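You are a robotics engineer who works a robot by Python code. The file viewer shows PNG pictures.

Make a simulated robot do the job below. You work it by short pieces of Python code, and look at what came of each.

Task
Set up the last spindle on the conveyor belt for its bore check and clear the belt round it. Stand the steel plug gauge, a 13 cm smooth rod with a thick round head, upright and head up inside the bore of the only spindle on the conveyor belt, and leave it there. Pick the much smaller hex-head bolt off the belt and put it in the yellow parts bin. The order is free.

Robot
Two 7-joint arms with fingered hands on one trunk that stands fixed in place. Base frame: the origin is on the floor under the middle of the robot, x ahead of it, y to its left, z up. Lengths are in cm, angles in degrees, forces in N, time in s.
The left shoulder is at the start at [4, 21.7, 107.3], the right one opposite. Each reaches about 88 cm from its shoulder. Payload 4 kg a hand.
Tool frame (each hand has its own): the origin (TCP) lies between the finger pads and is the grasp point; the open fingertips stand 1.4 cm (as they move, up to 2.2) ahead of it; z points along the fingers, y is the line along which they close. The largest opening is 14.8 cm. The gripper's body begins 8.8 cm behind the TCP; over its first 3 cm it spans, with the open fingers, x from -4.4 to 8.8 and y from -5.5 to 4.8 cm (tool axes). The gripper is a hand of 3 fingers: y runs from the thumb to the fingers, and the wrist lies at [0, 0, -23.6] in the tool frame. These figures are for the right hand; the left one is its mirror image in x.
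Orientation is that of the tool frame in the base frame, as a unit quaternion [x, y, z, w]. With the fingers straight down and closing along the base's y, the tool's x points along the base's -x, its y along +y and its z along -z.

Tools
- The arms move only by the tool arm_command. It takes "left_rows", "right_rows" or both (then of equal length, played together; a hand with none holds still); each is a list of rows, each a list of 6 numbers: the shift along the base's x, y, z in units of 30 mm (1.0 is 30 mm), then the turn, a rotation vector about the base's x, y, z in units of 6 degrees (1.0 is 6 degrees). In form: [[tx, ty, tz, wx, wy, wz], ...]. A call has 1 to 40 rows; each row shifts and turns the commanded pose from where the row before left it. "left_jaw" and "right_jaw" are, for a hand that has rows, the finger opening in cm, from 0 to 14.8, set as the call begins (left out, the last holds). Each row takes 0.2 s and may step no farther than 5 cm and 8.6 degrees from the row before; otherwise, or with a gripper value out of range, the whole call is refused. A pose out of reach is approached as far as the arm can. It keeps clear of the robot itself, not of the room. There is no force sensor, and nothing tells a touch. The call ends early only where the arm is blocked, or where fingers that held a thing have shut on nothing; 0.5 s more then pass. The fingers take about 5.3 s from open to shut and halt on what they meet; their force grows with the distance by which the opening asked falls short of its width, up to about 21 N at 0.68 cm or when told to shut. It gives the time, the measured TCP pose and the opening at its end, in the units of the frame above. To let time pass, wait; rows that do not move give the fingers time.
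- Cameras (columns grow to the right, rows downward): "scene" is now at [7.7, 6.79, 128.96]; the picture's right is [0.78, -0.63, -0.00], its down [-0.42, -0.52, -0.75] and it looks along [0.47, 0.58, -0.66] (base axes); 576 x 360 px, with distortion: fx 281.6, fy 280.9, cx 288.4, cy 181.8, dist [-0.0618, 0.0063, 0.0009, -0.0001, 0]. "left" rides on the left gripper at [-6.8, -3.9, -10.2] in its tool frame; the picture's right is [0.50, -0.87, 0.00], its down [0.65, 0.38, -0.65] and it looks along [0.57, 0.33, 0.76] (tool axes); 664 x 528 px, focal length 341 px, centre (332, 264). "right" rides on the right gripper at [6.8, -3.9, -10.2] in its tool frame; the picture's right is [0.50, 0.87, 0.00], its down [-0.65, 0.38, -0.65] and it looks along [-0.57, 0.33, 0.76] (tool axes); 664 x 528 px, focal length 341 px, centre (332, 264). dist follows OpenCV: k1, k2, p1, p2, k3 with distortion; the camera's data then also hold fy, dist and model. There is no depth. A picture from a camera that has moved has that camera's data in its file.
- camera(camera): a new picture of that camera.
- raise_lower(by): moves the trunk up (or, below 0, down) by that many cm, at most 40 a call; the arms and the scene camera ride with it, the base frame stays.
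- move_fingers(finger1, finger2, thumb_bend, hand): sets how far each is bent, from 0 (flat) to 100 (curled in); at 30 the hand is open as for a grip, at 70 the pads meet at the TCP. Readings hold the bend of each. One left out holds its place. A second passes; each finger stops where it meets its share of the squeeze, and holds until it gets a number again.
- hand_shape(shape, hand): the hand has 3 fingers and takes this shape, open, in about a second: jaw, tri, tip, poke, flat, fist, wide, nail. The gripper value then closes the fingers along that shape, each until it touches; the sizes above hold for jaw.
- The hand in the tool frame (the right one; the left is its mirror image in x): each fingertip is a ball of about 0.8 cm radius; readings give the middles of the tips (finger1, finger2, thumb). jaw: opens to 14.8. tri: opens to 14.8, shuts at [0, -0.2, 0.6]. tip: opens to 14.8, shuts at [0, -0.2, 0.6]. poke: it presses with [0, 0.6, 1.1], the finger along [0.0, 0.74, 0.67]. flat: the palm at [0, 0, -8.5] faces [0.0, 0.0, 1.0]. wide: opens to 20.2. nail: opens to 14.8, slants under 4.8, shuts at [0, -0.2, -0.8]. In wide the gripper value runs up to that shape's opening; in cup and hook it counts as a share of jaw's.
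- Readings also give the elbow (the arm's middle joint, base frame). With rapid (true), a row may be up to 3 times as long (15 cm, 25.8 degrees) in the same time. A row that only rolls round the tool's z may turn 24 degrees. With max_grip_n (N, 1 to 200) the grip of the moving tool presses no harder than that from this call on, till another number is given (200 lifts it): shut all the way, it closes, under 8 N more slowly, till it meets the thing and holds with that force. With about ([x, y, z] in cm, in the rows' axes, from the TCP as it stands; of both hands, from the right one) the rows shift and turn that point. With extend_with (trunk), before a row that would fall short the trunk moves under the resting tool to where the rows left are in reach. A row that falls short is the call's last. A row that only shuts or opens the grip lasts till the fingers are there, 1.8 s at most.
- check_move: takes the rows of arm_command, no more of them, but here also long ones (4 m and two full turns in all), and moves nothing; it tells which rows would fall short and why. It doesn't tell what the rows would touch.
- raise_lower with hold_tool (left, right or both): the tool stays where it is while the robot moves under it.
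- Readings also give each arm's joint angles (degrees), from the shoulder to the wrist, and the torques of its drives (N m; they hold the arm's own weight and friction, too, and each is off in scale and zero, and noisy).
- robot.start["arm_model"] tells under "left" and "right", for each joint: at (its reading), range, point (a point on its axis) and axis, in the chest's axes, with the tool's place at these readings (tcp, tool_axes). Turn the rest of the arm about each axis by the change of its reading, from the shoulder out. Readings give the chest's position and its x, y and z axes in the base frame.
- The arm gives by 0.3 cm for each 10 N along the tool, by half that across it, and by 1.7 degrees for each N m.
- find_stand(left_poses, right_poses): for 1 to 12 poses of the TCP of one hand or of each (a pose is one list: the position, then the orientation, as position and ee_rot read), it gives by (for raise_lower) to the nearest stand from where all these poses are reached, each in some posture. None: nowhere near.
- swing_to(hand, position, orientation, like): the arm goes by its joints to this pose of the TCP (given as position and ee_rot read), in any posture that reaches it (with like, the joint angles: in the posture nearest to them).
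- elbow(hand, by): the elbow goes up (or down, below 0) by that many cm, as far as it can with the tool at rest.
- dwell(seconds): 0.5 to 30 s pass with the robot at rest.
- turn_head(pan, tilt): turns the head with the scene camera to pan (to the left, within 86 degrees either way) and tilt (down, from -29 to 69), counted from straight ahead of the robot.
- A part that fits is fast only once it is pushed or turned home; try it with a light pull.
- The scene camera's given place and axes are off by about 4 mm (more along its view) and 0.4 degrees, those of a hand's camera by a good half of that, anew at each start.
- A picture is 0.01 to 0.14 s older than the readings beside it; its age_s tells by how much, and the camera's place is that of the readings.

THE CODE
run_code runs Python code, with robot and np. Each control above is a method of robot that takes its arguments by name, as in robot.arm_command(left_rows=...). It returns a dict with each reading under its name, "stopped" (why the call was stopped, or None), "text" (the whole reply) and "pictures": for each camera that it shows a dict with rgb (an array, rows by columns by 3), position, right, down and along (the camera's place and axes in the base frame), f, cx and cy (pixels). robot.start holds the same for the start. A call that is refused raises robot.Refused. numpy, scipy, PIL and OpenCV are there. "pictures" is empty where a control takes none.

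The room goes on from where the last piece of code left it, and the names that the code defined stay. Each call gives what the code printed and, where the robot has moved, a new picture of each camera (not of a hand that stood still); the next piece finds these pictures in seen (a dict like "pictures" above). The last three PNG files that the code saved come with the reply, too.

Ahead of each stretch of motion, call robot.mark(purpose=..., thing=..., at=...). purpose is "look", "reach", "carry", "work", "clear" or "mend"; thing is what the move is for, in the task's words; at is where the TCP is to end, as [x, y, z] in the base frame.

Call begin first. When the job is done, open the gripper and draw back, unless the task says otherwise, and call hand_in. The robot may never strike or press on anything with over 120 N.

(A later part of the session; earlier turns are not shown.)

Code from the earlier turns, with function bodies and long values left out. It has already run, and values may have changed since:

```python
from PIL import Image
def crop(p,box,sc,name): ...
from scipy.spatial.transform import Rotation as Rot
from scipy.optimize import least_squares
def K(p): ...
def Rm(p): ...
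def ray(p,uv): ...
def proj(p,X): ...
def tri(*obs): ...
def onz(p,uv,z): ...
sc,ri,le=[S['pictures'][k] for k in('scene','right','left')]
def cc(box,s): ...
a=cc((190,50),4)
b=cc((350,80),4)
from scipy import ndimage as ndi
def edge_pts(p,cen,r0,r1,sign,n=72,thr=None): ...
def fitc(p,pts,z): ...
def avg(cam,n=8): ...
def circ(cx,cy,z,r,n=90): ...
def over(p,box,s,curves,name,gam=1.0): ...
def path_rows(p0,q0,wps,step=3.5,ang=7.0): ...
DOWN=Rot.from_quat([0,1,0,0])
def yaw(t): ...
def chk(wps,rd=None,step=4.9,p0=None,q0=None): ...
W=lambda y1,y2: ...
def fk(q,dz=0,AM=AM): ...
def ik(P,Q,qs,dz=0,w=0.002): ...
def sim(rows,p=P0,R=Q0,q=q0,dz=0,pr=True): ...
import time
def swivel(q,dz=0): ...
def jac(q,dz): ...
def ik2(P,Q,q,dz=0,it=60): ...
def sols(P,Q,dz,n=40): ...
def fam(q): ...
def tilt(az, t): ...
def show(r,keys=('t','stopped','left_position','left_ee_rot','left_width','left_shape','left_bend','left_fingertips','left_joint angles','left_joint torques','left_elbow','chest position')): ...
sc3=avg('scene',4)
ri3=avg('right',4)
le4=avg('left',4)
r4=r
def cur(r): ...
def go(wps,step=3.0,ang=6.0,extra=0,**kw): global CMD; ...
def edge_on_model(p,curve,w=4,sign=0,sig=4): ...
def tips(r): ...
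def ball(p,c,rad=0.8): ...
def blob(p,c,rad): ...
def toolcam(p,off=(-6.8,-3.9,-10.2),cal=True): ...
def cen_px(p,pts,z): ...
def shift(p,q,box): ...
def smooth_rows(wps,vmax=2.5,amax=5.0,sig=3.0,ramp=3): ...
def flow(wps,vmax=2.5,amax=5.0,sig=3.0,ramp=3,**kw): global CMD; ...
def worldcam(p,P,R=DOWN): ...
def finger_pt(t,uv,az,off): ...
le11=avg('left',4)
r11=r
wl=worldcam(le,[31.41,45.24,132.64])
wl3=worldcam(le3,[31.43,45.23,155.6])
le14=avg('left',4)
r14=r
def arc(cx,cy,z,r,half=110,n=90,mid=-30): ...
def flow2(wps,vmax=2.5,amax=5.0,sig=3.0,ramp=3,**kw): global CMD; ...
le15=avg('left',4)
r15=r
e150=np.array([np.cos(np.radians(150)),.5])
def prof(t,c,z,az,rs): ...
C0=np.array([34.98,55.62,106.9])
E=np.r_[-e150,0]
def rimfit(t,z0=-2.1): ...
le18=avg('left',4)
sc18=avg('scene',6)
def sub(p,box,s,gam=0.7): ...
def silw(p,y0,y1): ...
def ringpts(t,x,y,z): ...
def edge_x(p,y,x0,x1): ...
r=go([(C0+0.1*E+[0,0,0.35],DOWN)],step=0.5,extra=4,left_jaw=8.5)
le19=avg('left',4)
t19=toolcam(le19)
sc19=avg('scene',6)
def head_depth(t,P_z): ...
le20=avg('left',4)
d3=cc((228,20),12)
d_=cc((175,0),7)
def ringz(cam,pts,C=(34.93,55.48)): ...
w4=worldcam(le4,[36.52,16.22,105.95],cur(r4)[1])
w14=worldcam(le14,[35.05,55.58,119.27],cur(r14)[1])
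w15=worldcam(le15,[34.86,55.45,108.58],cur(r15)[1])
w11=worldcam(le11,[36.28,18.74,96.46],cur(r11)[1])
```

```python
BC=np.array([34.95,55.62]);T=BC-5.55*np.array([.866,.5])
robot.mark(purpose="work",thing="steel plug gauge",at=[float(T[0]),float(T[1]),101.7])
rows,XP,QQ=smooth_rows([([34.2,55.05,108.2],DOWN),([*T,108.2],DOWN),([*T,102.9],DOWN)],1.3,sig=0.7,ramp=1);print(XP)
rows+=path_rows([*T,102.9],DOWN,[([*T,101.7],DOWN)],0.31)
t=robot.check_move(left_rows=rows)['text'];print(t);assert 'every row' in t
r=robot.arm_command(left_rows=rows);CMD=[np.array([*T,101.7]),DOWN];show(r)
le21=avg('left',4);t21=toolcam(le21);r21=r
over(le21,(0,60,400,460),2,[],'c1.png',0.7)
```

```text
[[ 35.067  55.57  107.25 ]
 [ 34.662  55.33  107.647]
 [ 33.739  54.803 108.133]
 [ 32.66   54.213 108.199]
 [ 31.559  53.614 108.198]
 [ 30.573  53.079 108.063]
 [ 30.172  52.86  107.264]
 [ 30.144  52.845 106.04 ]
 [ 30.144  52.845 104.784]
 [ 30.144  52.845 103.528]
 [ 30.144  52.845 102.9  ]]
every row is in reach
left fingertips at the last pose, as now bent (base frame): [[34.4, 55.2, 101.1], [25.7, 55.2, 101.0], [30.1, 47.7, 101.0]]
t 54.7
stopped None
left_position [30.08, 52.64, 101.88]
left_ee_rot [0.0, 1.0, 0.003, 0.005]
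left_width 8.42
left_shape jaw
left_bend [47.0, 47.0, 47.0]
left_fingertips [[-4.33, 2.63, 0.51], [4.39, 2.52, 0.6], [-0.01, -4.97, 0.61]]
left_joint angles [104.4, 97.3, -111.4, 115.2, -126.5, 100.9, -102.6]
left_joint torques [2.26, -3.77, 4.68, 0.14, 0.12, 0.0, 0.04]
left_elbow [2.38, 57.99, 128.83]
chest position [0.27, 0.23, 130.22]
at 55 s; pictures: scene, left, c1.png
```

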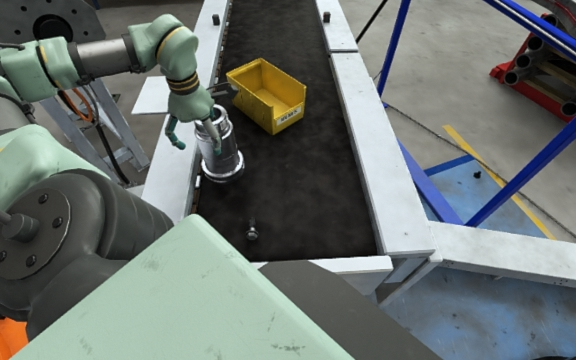

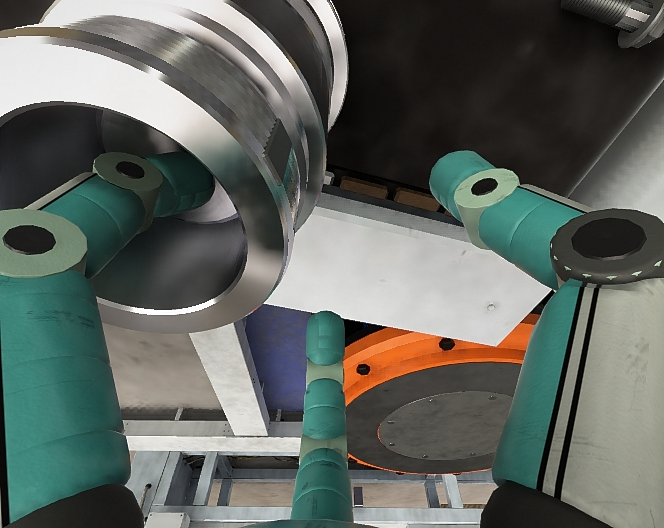

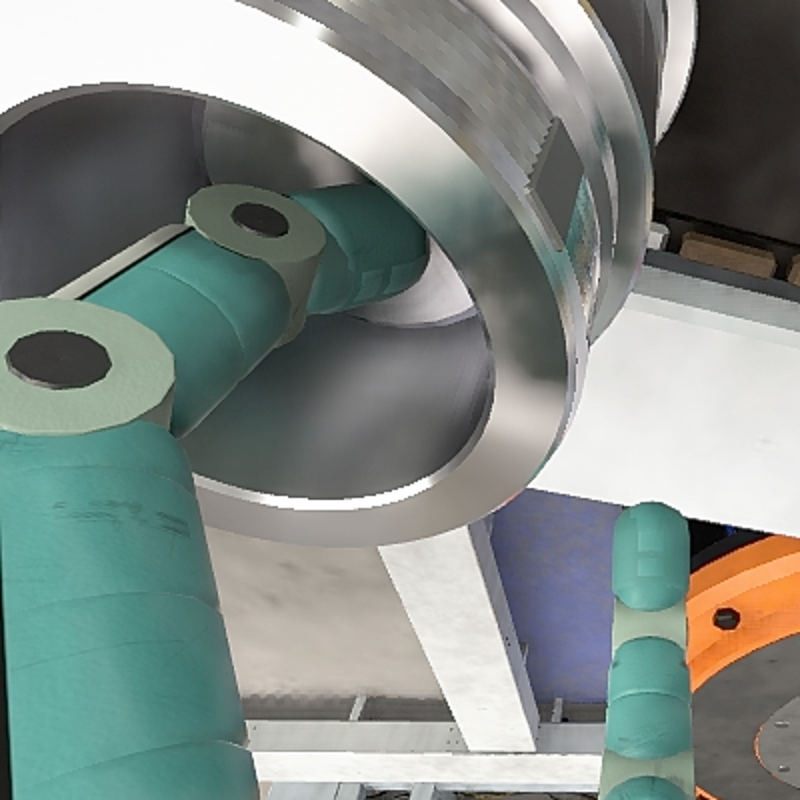

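```python
r=go([([*T,100.8],DOWN)],step=0.31);show(r)
le22=avg('left',4);t22=toolcam(le22);r22=r
Image.fromarray(np.hstack([sub(p,(0,60,330,360),2) for p in(le21,le22)])).save('c1.png')
```

```text
t 55.7
stopped None
left_position [30.26, 52.57, 101.76]
left_ee_rot [-0.002, 1.0, 0.01, 0.018]
left_width 8.41
left_shape jaw
left_bend [48.0, 47.0, 47.0]
left_fingertips [[-4.17, 2.57, 0.45], [4.39, 2.52, 0.6], [-0.01, -4.97, 0.61]]
left_joint angles [104.1, 97.6, -111.8, 115.8, -127.0, 98.7, -101.0]
left_joint torques [-1.59, -3.11, 0.0, 0.07, 0.73, 0.25, -0.1]
left_elbow [2.33, 58.18, 128.84]
chest position [0.13, 0.12, 130.18]
at 56 s; pictures: scene, c1.png
```

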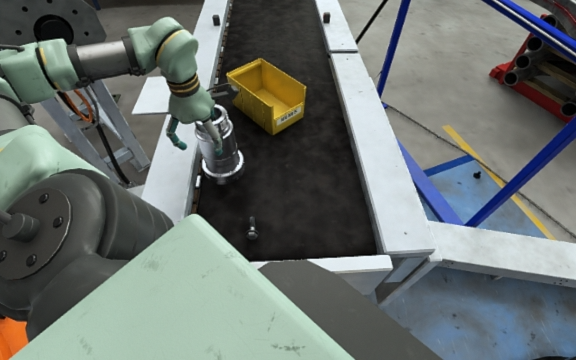

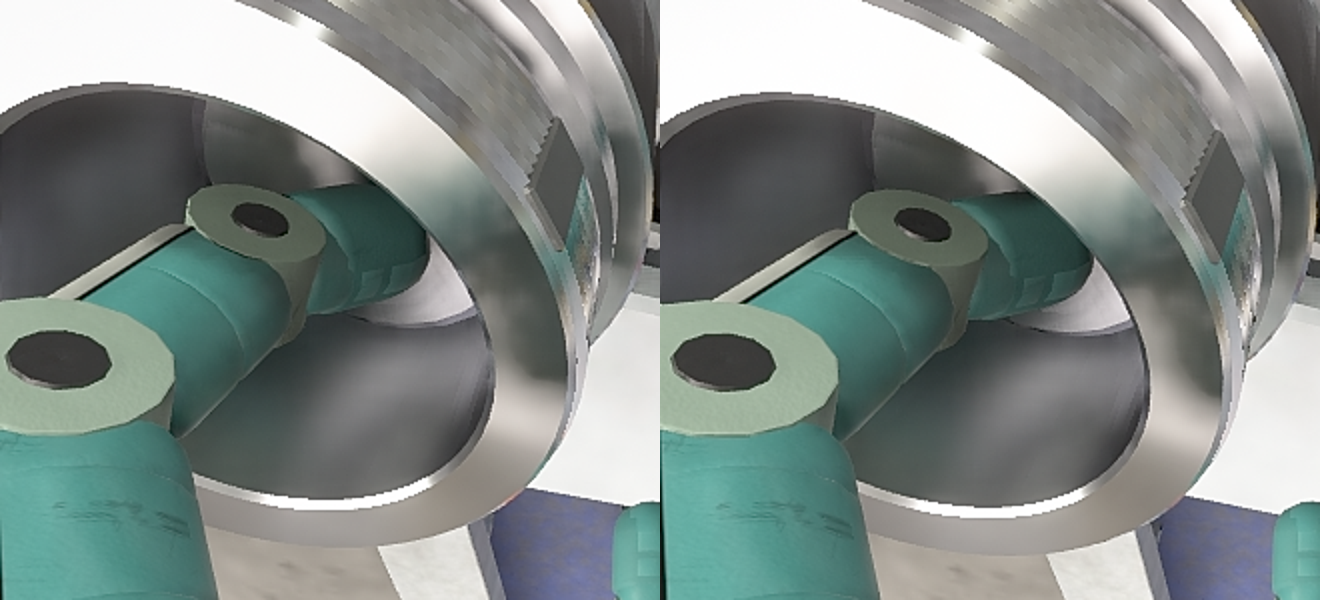

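```python
k14=cc((500,0),6);k15=cc((555,5),6);k11=cc((185,275),6);k4=cc((195,230),10)
bt=tri((w14,k14(100,108)),(w15,k15(75,150)),(w11,k11(100,165)),(w4,k4(150,212)));bf=tri((w14,k14(362,195)),(w15,k15(407,268)),(w11,k11(412,258)),(w4,k4(568,336)))
print(bt,bf);bt,bf=bt[0],bf[0];ax=bt-bf;print(np.linalg.norm(ax),np.degrees(np.arctan2(ax[1],ax[0])))
def width(cam,u1,u2,X):
    o,d1=ray(cam,u1);_,d2=ray(cam,u2);return np.linalg.norm(d1-d2)*np.linalg.norm(X-o)
print('flange dia',width(w11,k11(450,157),k11(382,360),bf),'shank',width(w15,k15(365,180),k15(283,303),bf+ax*.27))
# bin corners again, with the raised cameras
s3=cc((180,45),5);r3=cc((350,60),4)
for nm,o_ in dict(FLt=[(sc,a(505,229)),(ri,b(555,945)),(sc3,s3(455,313)),(ri3,r3(438,748))],FRt=[(sc,a(668,178)),(ri,b(353,1079)),(sc3,s3(629,210)),(ri3,r3(272,882))],BRt=[(sc,a(472,77)),(ri,b(598,1206)),(sc3,s3(402,63)),(ri3,r3(491,1015))],BLt=[(sc,a(318,112)),(sc3,s3(228,146)),(ri3,r3(658,899))],FLb=[(sc,a(495,387)),(ri,b(488,787)),(sc3,s3(462,451)),(ri3,r3(388,647))],lipR=[(sc,a(645,255)),(ri,b(345,992)),(sc3,s3(614,285)),(ri3,r3(272,815))],gauge=[(sc,a(859,747)),(ri,b(184,287)),(sc3,s3(799,892)),(ri3,r3(113,169))]).items(): print(nm,tri(*o_))
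```

```text
(array([28.619, 36.437, 85.037]), array([0.032, 0.073, 0.016, 0.09 ])) (array([25.225, 32.926, 85.841]), array([0.069, 0.079, 0.031, 0.115]))
4.948939982174363 45.966288754242406
flange dia 3.2063497429624315 shank 1.4771734613215348
FLt (array([55.25 , 54.86 , 95.089]), array([0.149, 0.457, 0.631, 0.129]))
FRt (array([69.837, 53.458, 95.136]), array([0.055, 0.335, 0.379, 0.232]))
BRt (array([72.886, 77.553, 94.771]), array([0.155, 0.248, 0.324, 0.061]))
BLt (array([57.249, 78.297, 95.2  ]), array([0.236, 0.409, 0.268]))
FLb (array([55.601, 55.378, 82.457]), array([0.247, 0.379, 0.428, 0.082]))
lipR (array([68.235, 53.201, 89.888]), array([0.112, 0.384, 0.153, 0.134]))
gauge (array([36.47 , 16.04 , 96.035]), array([0.309, 0.363, 0.34 , 0.192]))
at 56 s; pictures: none, as the robot has not moved
```

```python
robot.mark(purpose="clear",thing="steel plug gauge",at=[float(T[0]),float(T[1]),108.3])
QB=yaw(-44)
wps=[([*T,108.6],DOWN),([30,45,108.0],yaw(-12)),([27.5,36.5,96],yaw(-36)),([25.25,32.95,90.3],QB)]
rows,XP,QQ=smooth_rows(wps,2.6,sig=1.0,ramp=2);print(XP)
print(robot.check_move(left_rows=rows+path_rows(XP[-1],QB,[([25.25,32.95,86.1],QB)],2))['text'])
sim(rows,CMD[0],DOWN,np.array(r['left_joint angles']),23)
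```

```text
[[ 30.144  52.845 100.8  ]
 [ 30.144  52.845 101.637]
 [ 30.144  52.845 103.311]
 [ 30.144  52.844 105.822]
 [ 30.139  52.566 108.033]
 [ 30.103  50.603 108.424]
 [ 30.057  48.104 108.237]
 [ 29.986  45.672 107.924]
 [ 29.678  43.917 106.456]
 [ 29.259  42.481 104.444]
 [ 28.838  41.05  102.424]
 [ 28.417  39.619 100.404]
 [ 27.996  38.188  98.383]
 [ 27.544  36.772  96.363]
 [ 26.845  35.468  94.342]
 [ 26.048  34.209  92.321]
 [ 25.516  33.37   90.974]
 [ 25.25   32.95   90.3  ]]
every row is in reach
left fingertips at the last pose, as now bent (base frame): [[30.0, 31.7, 85.6], [23.8, 37.7, 85.4], [21.7, 29.2, 85.4]]
1 [ 30.1  52.8 101.6] [ 104.   97. -112.  113. -125.  100. -103.] 0.0 elbow [  3.  58. 129.]
2 [ 30.1  52.8 103.3] [ 105.   97. -110.  114. -126.  104. -105.] 0.0 elbow [  3.  58. 129.]
3 [ 30.1  52.8 105.8] [ 106.   97. -106.  114. -128.  111. -109.] 0.0 elbow [  3.  58. 129.]
4 [ 30.1  52.6 108. ] [ 107.   97. -102.  115. -129.  116. -111.] 0.0 elbow [  3.  58. 129.]
5 [ 30.1  50.6 108.4] [ 107.   96. -102.  118. -129.  117. -111.] 0.0 elbow [  3.  58. 129.]
6 [ 30.1  48.1 108.2] [ 107.   95. -103.  122. -128.  116. -108.] 0.0 elbow [  4.  58. 130.]
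7 [ 30.   45.7 107.9] [ 107.   93. -103.  126. -127.  114. -106.] 0.0 elbow [  5.  58. 130.]
8 [ 29.7  43.9 106.5] [ 105.   92. -105.  129. -126.  110. -104.] 0.0 elbow [  6.  58. 130.]
9 [ 29.3  42.5 104.4] [ 103.   92. -108.  132. -126.  105. -102.] 0.0 elbow [  6.  58. 130.]
10 [ 28.8  41.1 102.4] [ 100.   90. -110.  134. -128.  100. -100.] 0.0 elbow [  7.  58. 130.]
11 [ 28.4  39.6 100.4] [  98.   88. -113.  136. -129.   95.  -97.] 0.0 elbow [  8.  58. 130.]
12 [28.  38.2 98.4] [  95.   86. -115.  137. -132.   90.  -95.] 0.0 elbow [ 10.  58. 130.]
13 [27.5 36.8 96.4] [  91.   83. -117.  138. -135.   86.  -93.] 0.0 elbow [ 11.  57. 129.]
14 [26.8 35.5 94.3] [  88.   80. -119.  139. -139.   83.  -89.] 0.0 elbow [ 13.  57. 129.]
15 [26.  34.2 92.3] [  84.   78. -121.  139. -144.   81.  -86.] 0.0 elbow [ 14.  57. 128.]
16 [25.5 33.4 91. ] [  81.   75. -122.  139. -147.   79.  -84.] 0.0 elbow [ 15.  56. 127.]
17 [25.3 33.  90.3] [  80.   74. -122.  139. -148.   78.  -83.] 0.0 elbow [ 16.  56. 127.]
at 56 s; pictures: scene
```

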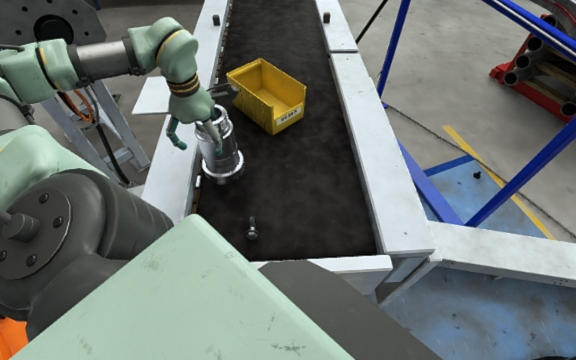

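```python
r=robot.arm_command(left_rows=rows[:4]);print(r['stopped'],r['left_position']);assert not r['stopped'] and r['left_position'][2]>107.6
le23=avg('left',2)
robot.mark(purpose="reach",thing="hex-head bolt",at=[25.25,32.95,86.1])
r=robot.arm_command(left_rows=rows[4:],left_jaw=5.5);CMD=[XP[-1],QQ[-1]];show(r)
le24=avg('left',4);r24=r;w24=worldcam(le24,(cur(r)[0]+CMD[0])/2,cur(r)[1])
axl=np.array([bf+ax*s_ for s_ in np.linspace(0,1,12)])
over(w24,(190,90,470,340),4,[axl]+[ball(w24,t) for t in (cur(r)[0]+CMD[0])/2+cur(r)[1].apply(r['left_fingertips'])],'c1.png',0.6)
```

```text
None [30.04, 52.32, 108.28]
t 60.9
stopped None
left_position [25.23, 32.83, 90.18]
left_ee_rot [0.375, 0.927, -0.001, 0.001]
left_width 5.49
left_shape jaw
left_bend [55.0, 55.0, 55.0]
left_fingertips [[-3.04, 1.82, 0.63], [3.1, 1.83, 0.6], [0.02, -3.61, 0.62]]
left_joint angles [82.2, 73.3, -125.2, 140.2, -149.0, 78.1, -80.5]
left_joint torques [7.46, 1.73, 4.01, 1.73, 0.06, -0.2, -0.02]
left_elbow [16.46, 55.77, 126.96]
chest position [0.35, 0.24, 130.14]
at 61 s; pictures: scene, left, c1.png
```

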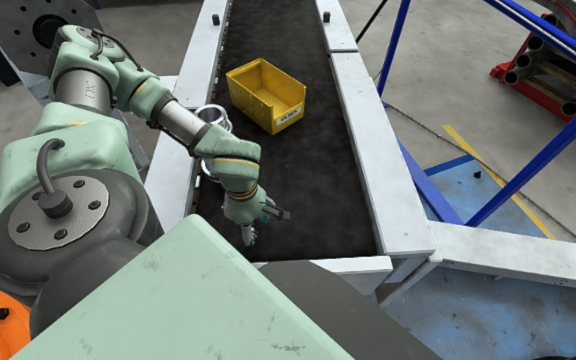

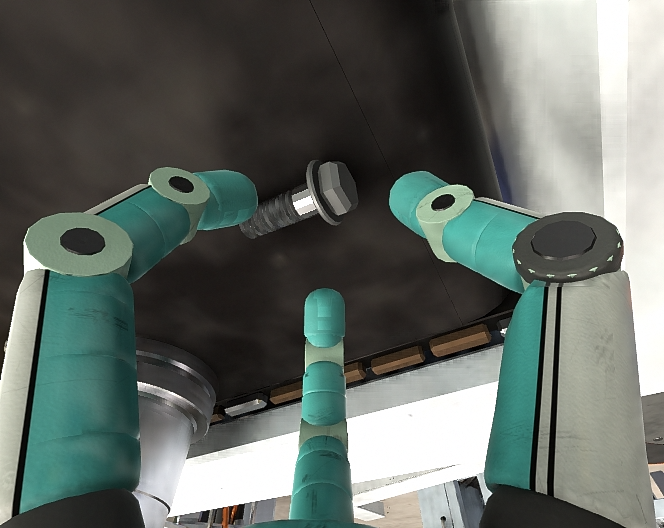

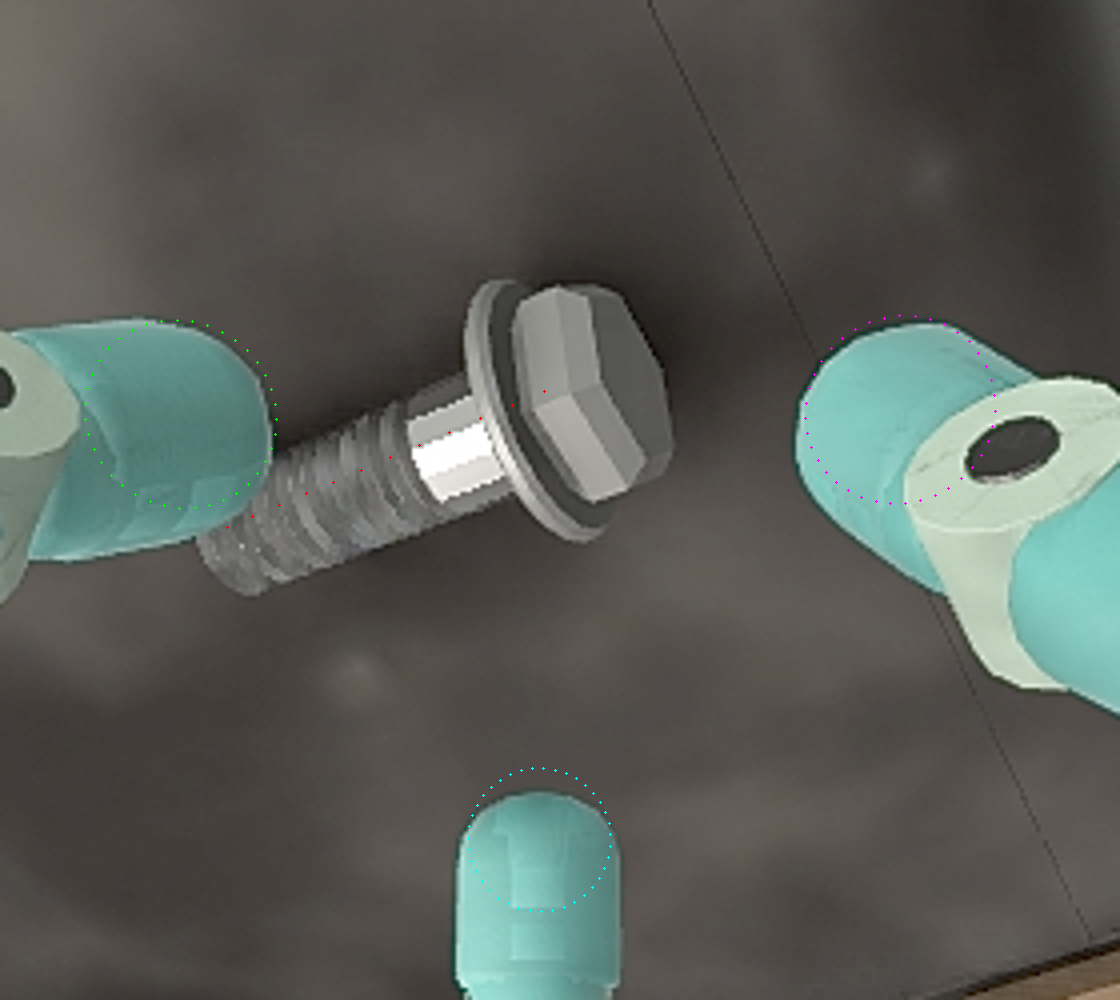

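```python
k24=cc((190,90),4)
bf2=tri((w14,k14(362,195)),(w15,k15(407,268)),(w11,k11(412,258)),(w4,k4(568,336)),*[(w24,k24(538,410))]*3);print(bf2)
PB=np.array([bf2[0][0],bf2[0][1]+0.05,86.2])
r=go([(PB,QB)],step=1.1);print(r['left_position'],r['stopped'])
le25=avg('left',1)
r=robot.arm_command(left_rows=[[0.]*6],left_jaw=0,max_grip_n=10);show(r)
le26=avg('left',3);r26=r
Image.fromarray(np.hstack([sub(p,(180,140,480,360),3,.6) for p in(le25,le26)])).save('c1.png')
```

```text
(array([25.258, 33.01 , 85.952]), array([0.101, 0.079, 0.121, 0.18 , 0.102, 0.102, 0.102]))
[25.39, 33.11, 86.24] None
t 64.4
stopped None
left_position [25.38, 33.15, 86.21]
left_ee_rot [0.375, 0.927, -0.001, 0.001]
left_width 1.95
left_shape jaw
left_bend [66.0, 66.0, 63.0]
left_fingertips [[-1.3, 0.68, 0.62], [1.41, 0.67, 0.63], [-0.01, -1.94, 0.55]]
left_joint angles [73.2, 71.0, -122.7, 134.7, -152.8, 73.4, -78.2]
left_joint torques [7.22, 2.8, 3.66, 2.66, 0.08, -0.05, 0.03]
left_elbow [17.08, 55.08, 124.44]
chest position [0.35, 0.25, 130.14]
at 64 s; pictures: scene, left, c1.png
```

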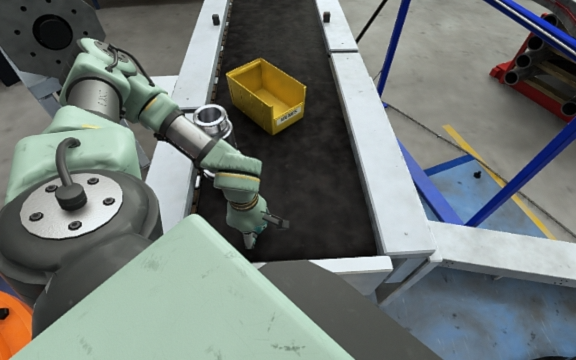

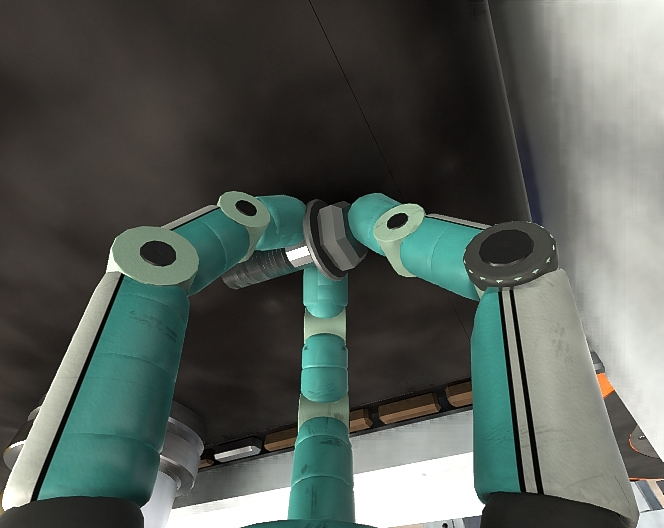

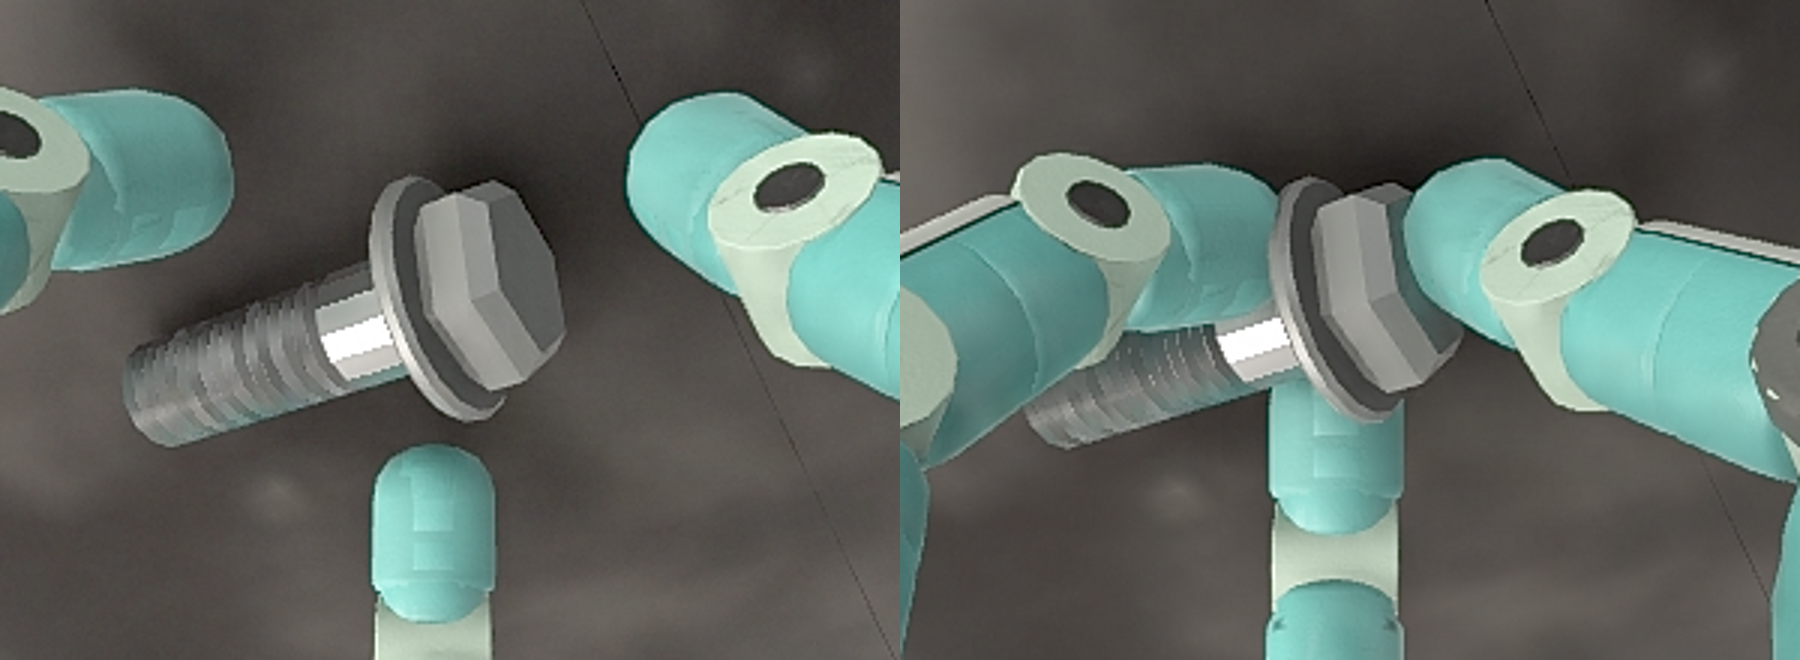

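```python
def adj(p,obs):
    def mk(q):
        c_=dict(p);c_['position']=p['position']+q[:3];A=Rot.from_rotvec(q[3:],degrees=True)
        for k in('right','down','along'): c_[k]=A.apply(p[k])
        return c_
    f=lambda q:np.r_[np.concatenate([(proj(mk(q),X)[0]-u)/0.5 for X,u in obs]),q[:3]/0.5,q[3:]/0.4]
    q=least_squares(f,np.zeros(6)).x;print(q);return mk(q)
Gp=[36.28,16.2,97.35];Sp=[34.95,55.55,105.15];Bp=[25.26,33.0,85.92]
A1=adj(sc,[(Gp,a(859,747)),(Sp,a(213,176)),(Bp,a(334,788))]);A2=adj(sc3,[(Gp,s3(799,892)),(Sp,s3(146,347)),(Bp,s3(359,942))])
A3=adj(ri,[(Gp,b(184,287)),(Bp,b(651,146))]);A4=adj(ri3,[(Gp,r3(113,169)),(Bp,r3(477,86)),(Sp,r3(779,597))])
BN={}
for nm,o_ in dict(FL=[(A1,a(505,229)),(A3,b(555,945)),(A2,s3(455,313)),(A4,r3(438,748))],FR=[(A1,a(668,178)),(A3,b(353,1079)),(A2,s3(629,210)),(A4,r3(272,882))],BR=[(A1,a(472,77)),(A3,b(598,1206)),(A2,s3(402,63)),(A4,r3(491,1015))],BL=[(A1,a(318,112)),(A2,s3(228,146)),(A4,r3(658,899))],FLb=[(A1,a(495,387)),(A3,b(488,787)),(A2,s3(462,451)),(A4,r3(388,647))],lip=[(A1,a(645,255)),(A3,b(345,992)),(A2,s3(614,285)),(A4,r3(272,815))]).items(): BN[nm]=tri(*o_)[0];print(nm,tri(*o_))
from scipy.spatial import cKDTree
def wall(p,q,z1): return np.array([[*(p[:2]+(q[:2]-p[:2])*s_),z] for s_ in np.linspace(0,1,60) for z in np.linspace(84.3,z1,30)])
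obst=np.vstack([wall(BN['FL'],BN['BL'],96.5),wall(BN['FR'],BN['BR'],96.5),wall(BN['BL'],BN['BR'],96.5),wall(BN['FL'],BN['FR'],91.3)]+[circ(34.95,55.55,z,6 if z<88 else 4.9,60) for z in np.linspace(84.3,105.2,40)]);tree=cKDTree(obst)
sph=[]
for az in(30,150,270):
    e=np.array([np.cos(np.radians(az)),np.sin(np.radians(az))])
    for rho,z,rad in[(3.1,.6,1),(3.8,-.5,1),(4.6,-1.7,1.1),(5.2,-3.2,1.1),(5.7,-4.8,1.4),(5.0,-6.8,1.3),(4.3,-8.8,1.5)]: sph.append([*(e*rho),z,rad])
sph+=[[0,0,-12,5.3],[0,0,-17,4],[0,0,-23,4.5],[-7.6,-4.4,-11.3,2.5],[0,2.5,.8,.8],[0,4.7,1.2,.8]];sph=np.array(sph)
def clr(P,Q): return (tree.query(P+Q.apply(sph[:,:3]))[0]-sph[:,3]).min()
qn=np.array(r['left_joint angles']);res=[]
Fm=(BN['FL']+BN['FR'])[:2]/2;ub=((BN['BL']+BN['BR'])[:2]/2-Fm);ub/=np.linalg.norm(ub);print(Fm,ub)
for az in(55,65,75,85):
  for tl in(25,32,40):
    for yw in(-44,-20,0,20,45,70):
      for din in(6,7.5,9):
        for side in(0,0.8,1.6):
          for z in(88.5,):
            P=np.r_[Fm+ub*din+side*np.array([ub[1],-ub[0]]),z];Q=tilt(az,tl)*yaw(yw)
            res.append((clr(P,Q),az,tl,yw,din,side,np.linalg.norm(P+Q.apply([0,0,-23.6])-[4.1,21.7,130.3])))
res=sorted([x for x in res if x[-1]<62.5],reverse=True)
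for x in res[:15]: print(np.round(x,1))
```

```text
[ 0.458  0.574  0.193  0.02  -0.317  0.143]
[ 0.423  0.4   -0.009  0.053 -0.364  0.138]
[ 0.068  0.212  0.106 -0.059 -0.014  0.245]
[ 0.095  0.301  0.19  -0.07   0.206 -0.101]
FL (array([54.64 , 54.196, 96.359]), array([0.204, 0.217, 0.257, 0.011]))
FR (array([68.914, 52.837, 96.452]), array([0.277, 0.132, 0.068, 0.435]))
BR (array([71.846, 76.408, 96.111]), array([0.325, 0.222, 0.167, 0.299]))
BL (array([56.653, 77.215, 96.55 ]), array([0.197, 0.242, 0.371]))
FLb (array([54.834, 54.464, 84.278]), array([0.067, 0.052, 0.189, 0.178]))
lip (array([67.268, 52.494, 91.409]), array([0.247, 0.024, 0.272, 0.341]))
[61.777 53.516] [0.106 0.994]
[-0.7 55.  32.  45.   6.   0.  62. ]
[-0.9 55.  32.  20.   6.   0.  62. ]
[ -0.9  55.   32.  -20.    6.    0.   62. ]
[-0.9 55.  40.  45.   7.5  0.8 61.9]
[ -0.9  55.   40.  -44.    7.5   0.8  61.9]
[-0.9 55.  40.  70.   7.5  0.8 61.9]
[-0.9 65.  40.  20.   6.   0.  61.9]
[ -0.9  55.   40.  -20.    6.    0.8  61.2]
[ -0.9  55.   40.  -20.    6.    1.6  61.8]
[-0.9 55.  40.  20.   6.   0.8 61.2]
[ -0.9  65.   40.  -20.    6.    0.   61.9]
[-0.9 55.  32.  70.   6.   0.  62. ]
[-1.  55.  40.  20.   6.   1.6 61.8]
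[-1.  65.  40.   0.   6.   0.  61.9]
[-1. 55. 32.  0.  6.  0. 62.]
at 64 s; pictures: none, as the robot has not moved
```

```python
for z in(90,91,92,93):
  res=[]
  for az in(35,45,55,65,75):
   for tl in(22,26,30,35,40):
    for yw in(-44,-30,-15,0,20,45,70):
      for din in(5,6,7.5):
        for side in(0,0.8,1.6):
            P=np.r_[Fm+ub*din+side*np.array([ub[1],-ub[0]]),z];Q=tilt(az,tl)*yaw(yw);dw=np.linalg.norm(P+Q.apply([0,0,-23.6])-[4.1,21.7,130.3])
            if dw<63.0: res.append((clr(P,Q),az,tl,yw,din,side,dw))
  print(z)
  for x in sorted(res,reverse=True)[:5]: print('  ',np.round(x,1))
  print('  keep yaw',np.round(sorted([x for x in res if x[3]==-44],reverse=True)[0],1))
```

```text
90
   [ 1.  55.  35.  45.   7.5  1.6 62.9]
   [ 0.8 45.  30.  45.   6.   1.6 62.5]
   [ 0.5 35.  26.  45.   5.   1.6 62.8]
   [ 0.5 55.  30.  70.   7.5  0.  62.8]
   [ 0.5 45.  30.  70.   7.5  0.8 62.8]
  keep yaw [  0.4  45.   30.  -44.    7.5   0.8  62.8]
91
   [ 1.  55.  35.  45.   7.5  1.6 62.6]
   [ 1.  45.  30.  70.   7.5  0.8 62.5]
   [ 1.  55.  35.  45.   6.   1.6 61.8]
   [  1.   45.   26.  -44.    7.5   0.   63. ]
   [ 0.9 55.  40.  45.   7.5  1.6 61.6]
  keep yaw [  1.   45.   26.  -44.    7.5   0.   63. ]
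92
   [ 1.3 45.  30.  70.   7.5  0.8 62.2]
   [  1.3  45.   30.  -44.    7.5   0.8  62.2]
   [  1.3  45.   26.  -44.    7.5   0.   62.7]
   [  1.2  45.   26.  -30.    7.5   0.   62.7]
   [  1.2  55.   30.  -44.    7.5   0.   62.2]
  keep yaw [  1.3  45.   30.  -44.    7.5   0.8  62.2]
93
   [  1.9  55.   26.  -30.    7.5   0.   63. ]
   [  1.7  35.   30.  -30.    7.5   0.8  61.6]
   [  1.7  35.   26.  -30.    7.5   0.8  62.8]
   [  1.6  55.   30.  -30.    7.5   0.   61.9]
   [  1.6  45.   30.  -30.    7.5   0.8  61.9]
  keep yaw [  1.6  35.   26.  -44.    7.5   0.8  62.8]
at 64 s; pictures: none, as the robot has not moved
```

```python
PBin=np.r_[Fm+ub*7.5+0.8*np.array([ub[1],-ub[0]]),92];QBin=tilt(48,30)*yaw(-44)
CM0=list(CMD)
wps=[([25.6,33.3,89.5],QB),([44,41,99],tilt(48,13)*QB),([59,53.5,102],tilt(48,28)*QB),(PBin+[-0.9,-1.5,6],QBin)]
rows,XP,QQ=smooth_rows(wps,2.2,sig=1.8,ramp=3)
q=qn
for P,Q in zip(np.vstack([XP,PBin+[-.45,-.75,3],PBin]),list(QQ)+[QBin,QBin]):
    q,e=ik2(P,Q,q,23,200);pts=fk(q,23)[2];seg=np.vstack([np.linspace(pts[i],pts[i+1],12) for i in range(2,6)])
    print(P.round(1),round(clr(P,Q),1),round(tree.query(seg)[0].min()-6,1),q.round(0))
t=robot.check_move(left_rows=rows+path_rows(XP[-1],QBin,[(PBin,QBin)],2))['text'];print(t)
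if 'every row' in t:
    robot.mark(purpose="carry",thing="hex-head bolt",at=[float(v) for v in PBin])
    r=go([([25.5,33.25,88.6],QB)],step=0.82);show(r)
```

```text
[25.3 33.1 86.2] 13.4 10.1 [  73.   71. -123.  134. -152.   73.  -79.]
[25.3 33.1 86.7] 13.3 10.4 [  74.   72. -123.  135. -152.   73.  -79.]
[25.5 33.2 87.7] 13.1 10.8 [  76.   72. -122.  136. -150.   75.  -81.]
[26.1 33.5 89. ] 12.7 11.4 [  78.   74. -122.  136. -148.   76.  -83.]
[27.3 34.  90.3] 11.9 11.8 [  81.   74. -121.  136. -146.   78.  -86.]
[29.  34.7 91.3] 11.0 11.9 [  83.   74. -120.  135. -144.   80.  -88.]
[30.8 35.5 92.2] 9.7 11.4 [  85.   74. -120.  133. -142.   81.  -91.]
[32.6 36.2 93.1] 8.5 10.9 [  87.   73. -119.  131. -141.   82.  -93.]
[34.3 37.  94. ] 7.5 10.7 [  89.   73. -118.  129. -139.   83.  -96.]
[36.1 37.7 94.9] 6.6 10.6 [  91.   72. -118.  127. -138.   84.  -98.]
[37.9 38.4 95.8] 5.9 10.6 [  93.   71. -117.  124. -137.   85. -100.]
[39.6 39.2 96.7] 5.5 10.8 [  94.   70. -117.  122. -136.   86. -103.]
[41.4 39.9 97.6] 5.4 11.1 [  95.   69. -116.  119. -136.   86. -105.]
[43.1 40.7 98.5] 5.4 11.5 [  96.   68. -116.  116. -135.   87. -107.]
[44.8 41.8 99.1] 5.6 11.7 [  97.   68. -116.  113. -135.   86. -109.]
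[46.5 43.1 99.5] 5.8 11.6 [  98.   67. -116.  110. -135.   86. -111.]
[48.1 44.4 99.8] 6.2 11.6 [  98.   66. -116.  107. -135.   85. -113.]
[ 49.7  45.7 100.1] 5.8 11.7 [  98.   65. -116.  103. -135.   84. -115.]
[ 51.3  47.1 100.5] 5.0 11.8 [  98.   64. -115.   99. -135.   83. -116.]
[ 52.9  48.4 100.8] 4.7 12.1 [  97.   63. -115.   96. -135.   81. -118.]
[ 54.5  49.8 101.1] 4.0 12.4 [  97.   62. -115.   92. -135.   80. -120.]
[ 56.1  51.1 101.4] 4.1 12.9 [  97.   61. -115.   87. -134.   78. -121.]
[ 57.7  52.5 101.6] 3.9 13.3 [  96.   60. -114.   83. -134.   76. -123.]
[ 59.1  53.9 101.4] 3.5 13.4 [  95.   58. -114.   79. -133.   73. -124.]
[ 60.1  55.4 100.6] 3.3 13.2 [  93.   57. -113.   73. -131.   70. -126.]
[61.1 57.  99.6] 2.8 12.9 [  90.   56. -112.   67. -129.   67. -129.]
[61.8 58.2 98.8] 2.8 12.2 [  88.   54. -111.   63. -127.   64. -131.]
[62.2 59.  98.3] 2.6 11.6 [  87.   53. -111.   59. -125.   63. -132.]
[62.5 59.4 98. ] 2.5 11.3 [  86.   53. -111.   57. -125.   62. -133.]
[62.9 60.1 95. ] 1.8 8.3 [  82.   50. -109.   50. -121.   57. -135.]
[63.4 60.9 92. ] 1.2 5.5 [  76.   47. -107.   41. -117.   53. -139.]
every row is in reach
left fingertips at the last pose, as now bent (base frame): [[64.9, 60.5, 91.7], [62.9, 62.4, 91.8], [62.3, 59.8, 90.5]]
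t 65.6
stopped None
left_position [25.63, 33.23, 88.63]
left_ee_rot [0.375, 0.927, -0.001, 0.001]
left_width 1.95
left_shape jaw
left_bend [67.0, 66.0, 63.0]
left_fingertips [[-1.3, 0.68, 0.62], [1.41, 0.67, 0.63], [0.05, -1.73, 0.5]]
left_joint angles [76.6, 73.1, -121.7, 137.5, -150.1, 76.6, -81.2]
left_joint torques [7.88, 3.06, 4.14, 2.93, 0.04, 0.02, -0.04]
left_elbow [16.59, 56.01, 125.71]
chest position [0.35, 0.25, 130.14]
at 66 s; pictures: scene, left
```

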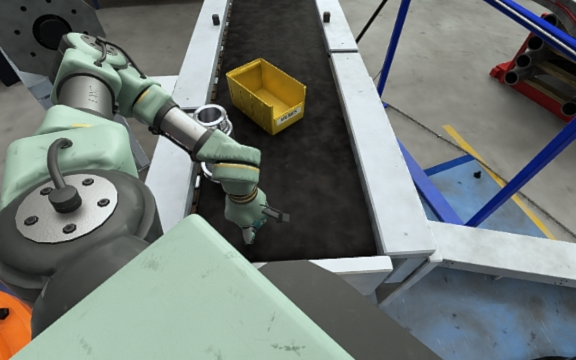

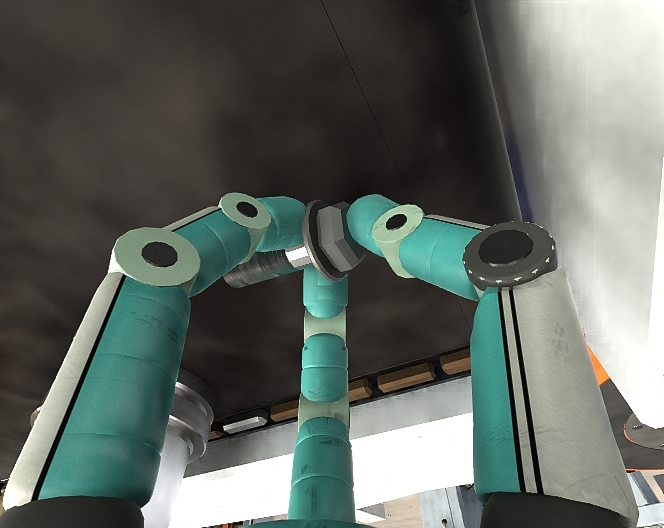

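```python
r=flow2(wps[1:],2.2,sig=1.8,ramp=3);show(r)
le27=avg('left',3);r27=r;w27=worldcam(le27,(cur(r)[0]+CMD[0])/2,cur(r)[1])
edges=[np.linspace(BN[i],BN[j],40) for i,j in[('FL','BL'),('FR','BR'),('BL','BR'),('FL','FLb')]]
over(w27,(0,0,664,528),2,edges,'c1.png')
```

```text
t 72.0
stopped None
left_position [62.56, 59.13, 97.69]
left_ee_rot [0.361, 0.895, 0.244, 0.091]
left_width 1.92
left_shape jaw
left_bend [67.0, 66.0, 64.0]
left_fingertips [[-1.2, 0.72, 0.61], [1.37, 0.8, 0.58], [0.05, -1.73, 0.5]]
left_joint angles [86.4, 53.9, -109.6, 60.2, -127.1, 62.8, -131.4]
left_joint torques [17.15, 1.04, 5.14, -1.75, -0.49, -0.25, 0.11]
left_elbow [27.43, 49.5, 127.85]
chest position [0.6, 0.26, 130.29]
at 72 s; pictures: scene, left, c1.png
```

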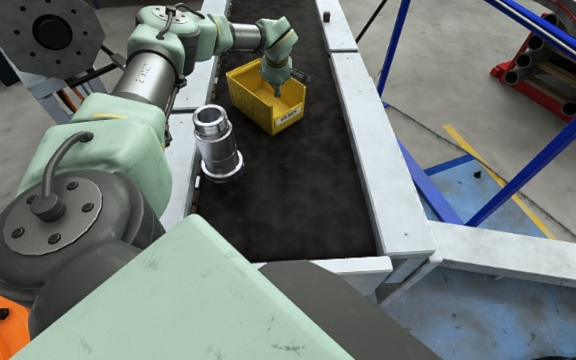

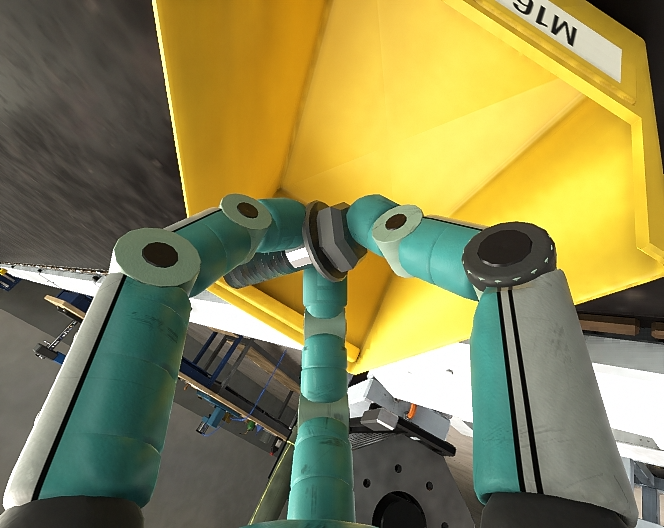

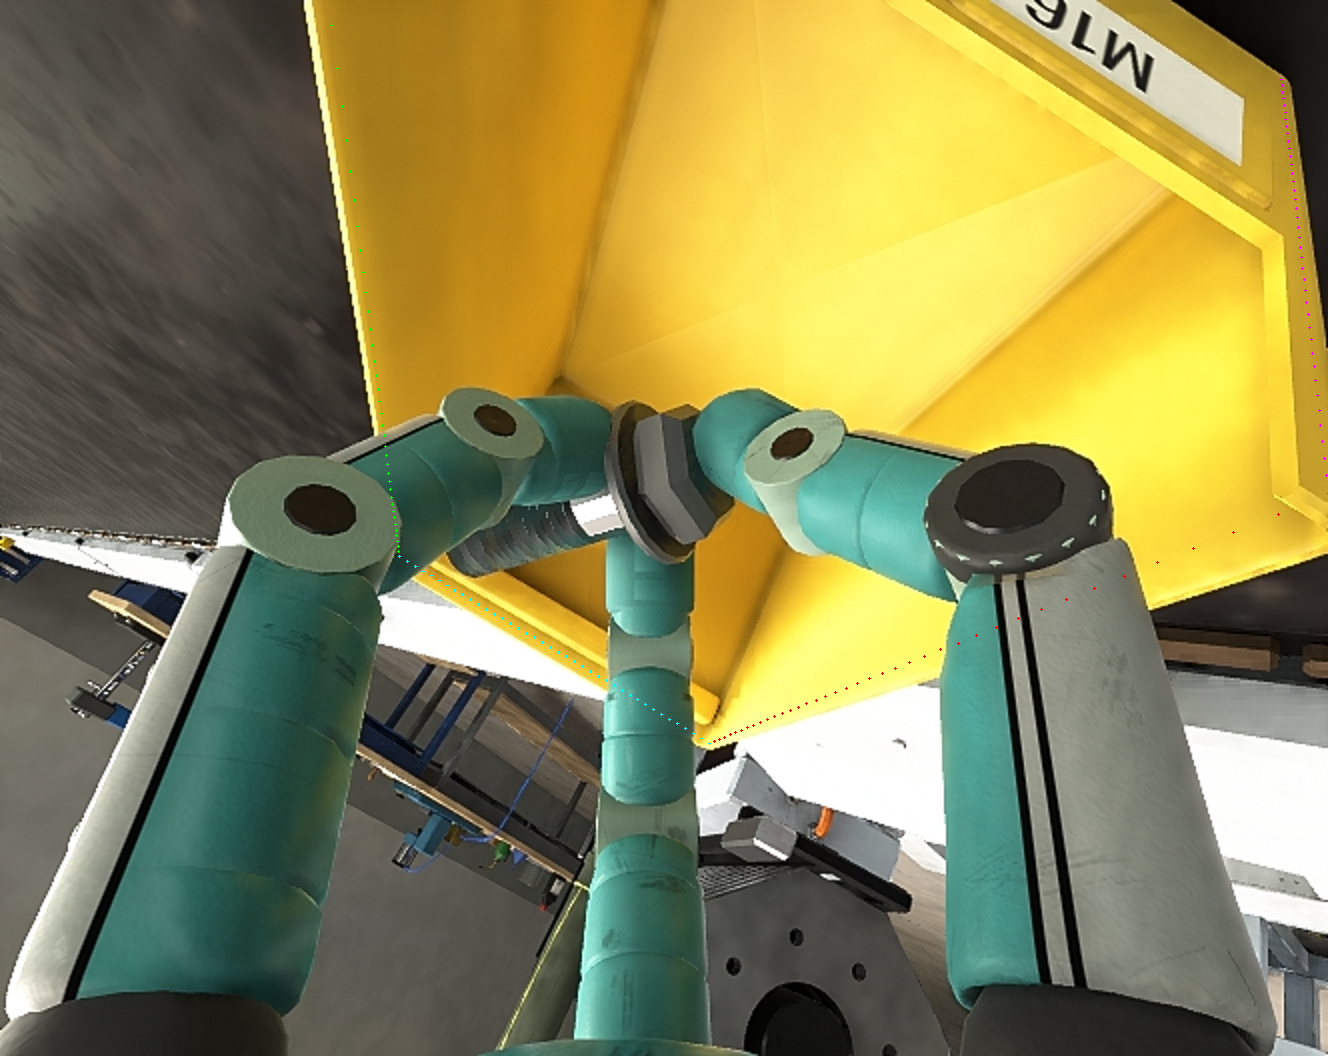

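```python
PRel=PBin+[0.3,0,0.6]
robot.mark(purpose="carry",thing="hex-head bolt",at=[float(v) for v in PRel])
r=flow2([(PRel,QBin)],1.6,ramp=1);print(r['left_position'],r['stopped'])
robot.mark(purpose="clear",thing="hex-head bolt",at=[56,50,112])
r=robot.arm_command(left_rows=[[0.]*6],left_jaw=5.0);show(r)
```

```text
[63.65, 60.78, 92.67] None
t 74.7
stopped None
left_position [63.64, 60.76, 92.63]
left_ee_rot [0.361, 0.896, 0.242, 0.09]
left_width 4.98
left_shape jaw
left_bend [56.0, 57.0, 56.0]
left_fingertips [[-2.89, 1.58, 0.62], [2.75, 1.64, 0.61], [0.0, -3.29, 0.61]]
left_joint angles [77.8, 47.8, -106.2, 44.7, -119.9, 54.8, -137.2]
left_joint torques [16.41, 2.45, 4.04, -1.76, -0.26, -0.36, 0.06]
left_elbow [29.91, 46.83, 123.99]
chest position [0.59, 0.24, 130.29]
at 75 s; pictures: scene, left
```

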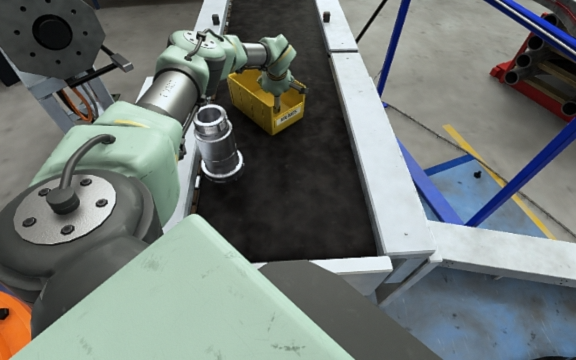

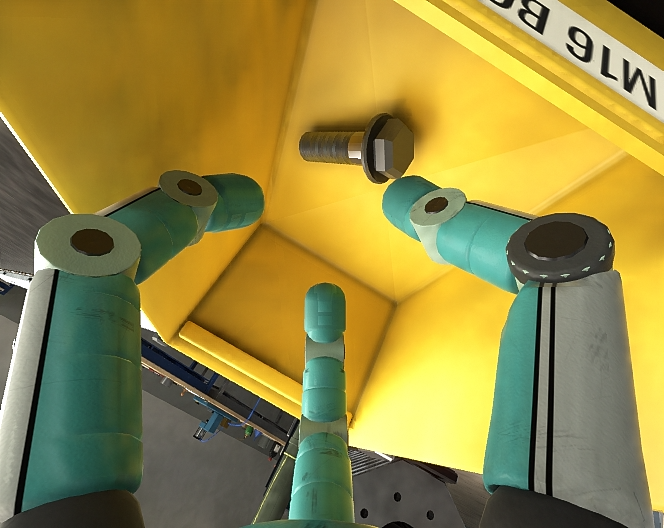

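```python
robot.mark(purpose="clear",thing="hex-head bolt",at=[47,49,120])
rows,XP,QQ=smooth_rows([(PBin+[-1.3,-2.2,9],QBin),([47,49,120],tilt(48,5)*yaw(-30))],3.0,sig=1.5,ramp=2)
t=robot.check_move(left_rows=rows)['text'];print(t);assert 'every row' in t
k=int(np.argmax(XP[:,2]>101.5));print(k,XP[k],[round(clr(P,Q),1) for P,Q in zip(XP,QQ)])
r=robot.arm_command(left_rows=rows[:k]);assert not r['stopped']
r=robot.arm_command(left_rows=rows[k:],left_jaw=14.8);CMD=[XP[-1],QQ[-1]];show(r)
le28=avg('left',4);sc28=avg('scene',4);w28=worldcam(le28,cur(r)[0],cur(r)[1])
u=proj(w28,[34.95,55.55,105.15])[0].astype(int);print(u)
over(w28,(u[0]-70,u[1]-70,u[0]+70,u[1]+60),6,[circ(34.95,55.55,105.15,3.0,40),circ(34.95,55.55,100.8,2.55,40)],'c1.png',0.7)
Image.fromarray(np.hstack([sub(p,(180,45,370,265),4,.8) for p in(sc3,sc28)])).save('c2.png')
ri28=avg('right',3);Image.fromarray(np.hstack([sub(p,(350,60,560,325),3,.8) for p in(ri3,ri28)])).save('c3.png')
```

```text
every row is in reach
left fingertips at the last pose, as now bent (base frame): [[50.3, 48.8, 119.5], [45.4, 51.7, 119.4], [45.4, 46.0, 119.1]]
5 [ 60.432  57.642 103.046] [np.float64(1.0), np.float64(1.3), np.float64(2.0), np.float64(2.7), np.float64(4.0), np.float64(5.1), np.float64(6.2), np.float64(8.1), np.float64(10.5), np.float64(12.7), np.float64(12.6), np.float64(12.8), np.float64(13.5), np.float64(14.2), np.float64(14.6)]
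t 78.7
stopped None
left_position [46.94, 48.78, 119.9]
left_ee_rot [0.26, 0.964, 0.039, 0.021]
left_width 14.79
left_shape jaw
left_bend [30.0, 30.0, 30.0]
left_fingertips [[-7.13, 4.1, 0.6], [7.12, 4.09, 0.5], [0.0, -8.27, 0.59]]
left_joint angles [126.6, 66.7, -116.4, 90.4, -120.5, 117.4, -139.0]
left_joint torques [11.81, -9.14, 6.13, -1.26, -0.03, -0.06, -0.03]
left_elbow [18.6, 54.29, 139.38]
chest position [0.46, 0.19, 130.36]
[418 247]
at 79 s; pictures: scene, left, c1.png, c2.png, c3.png
```

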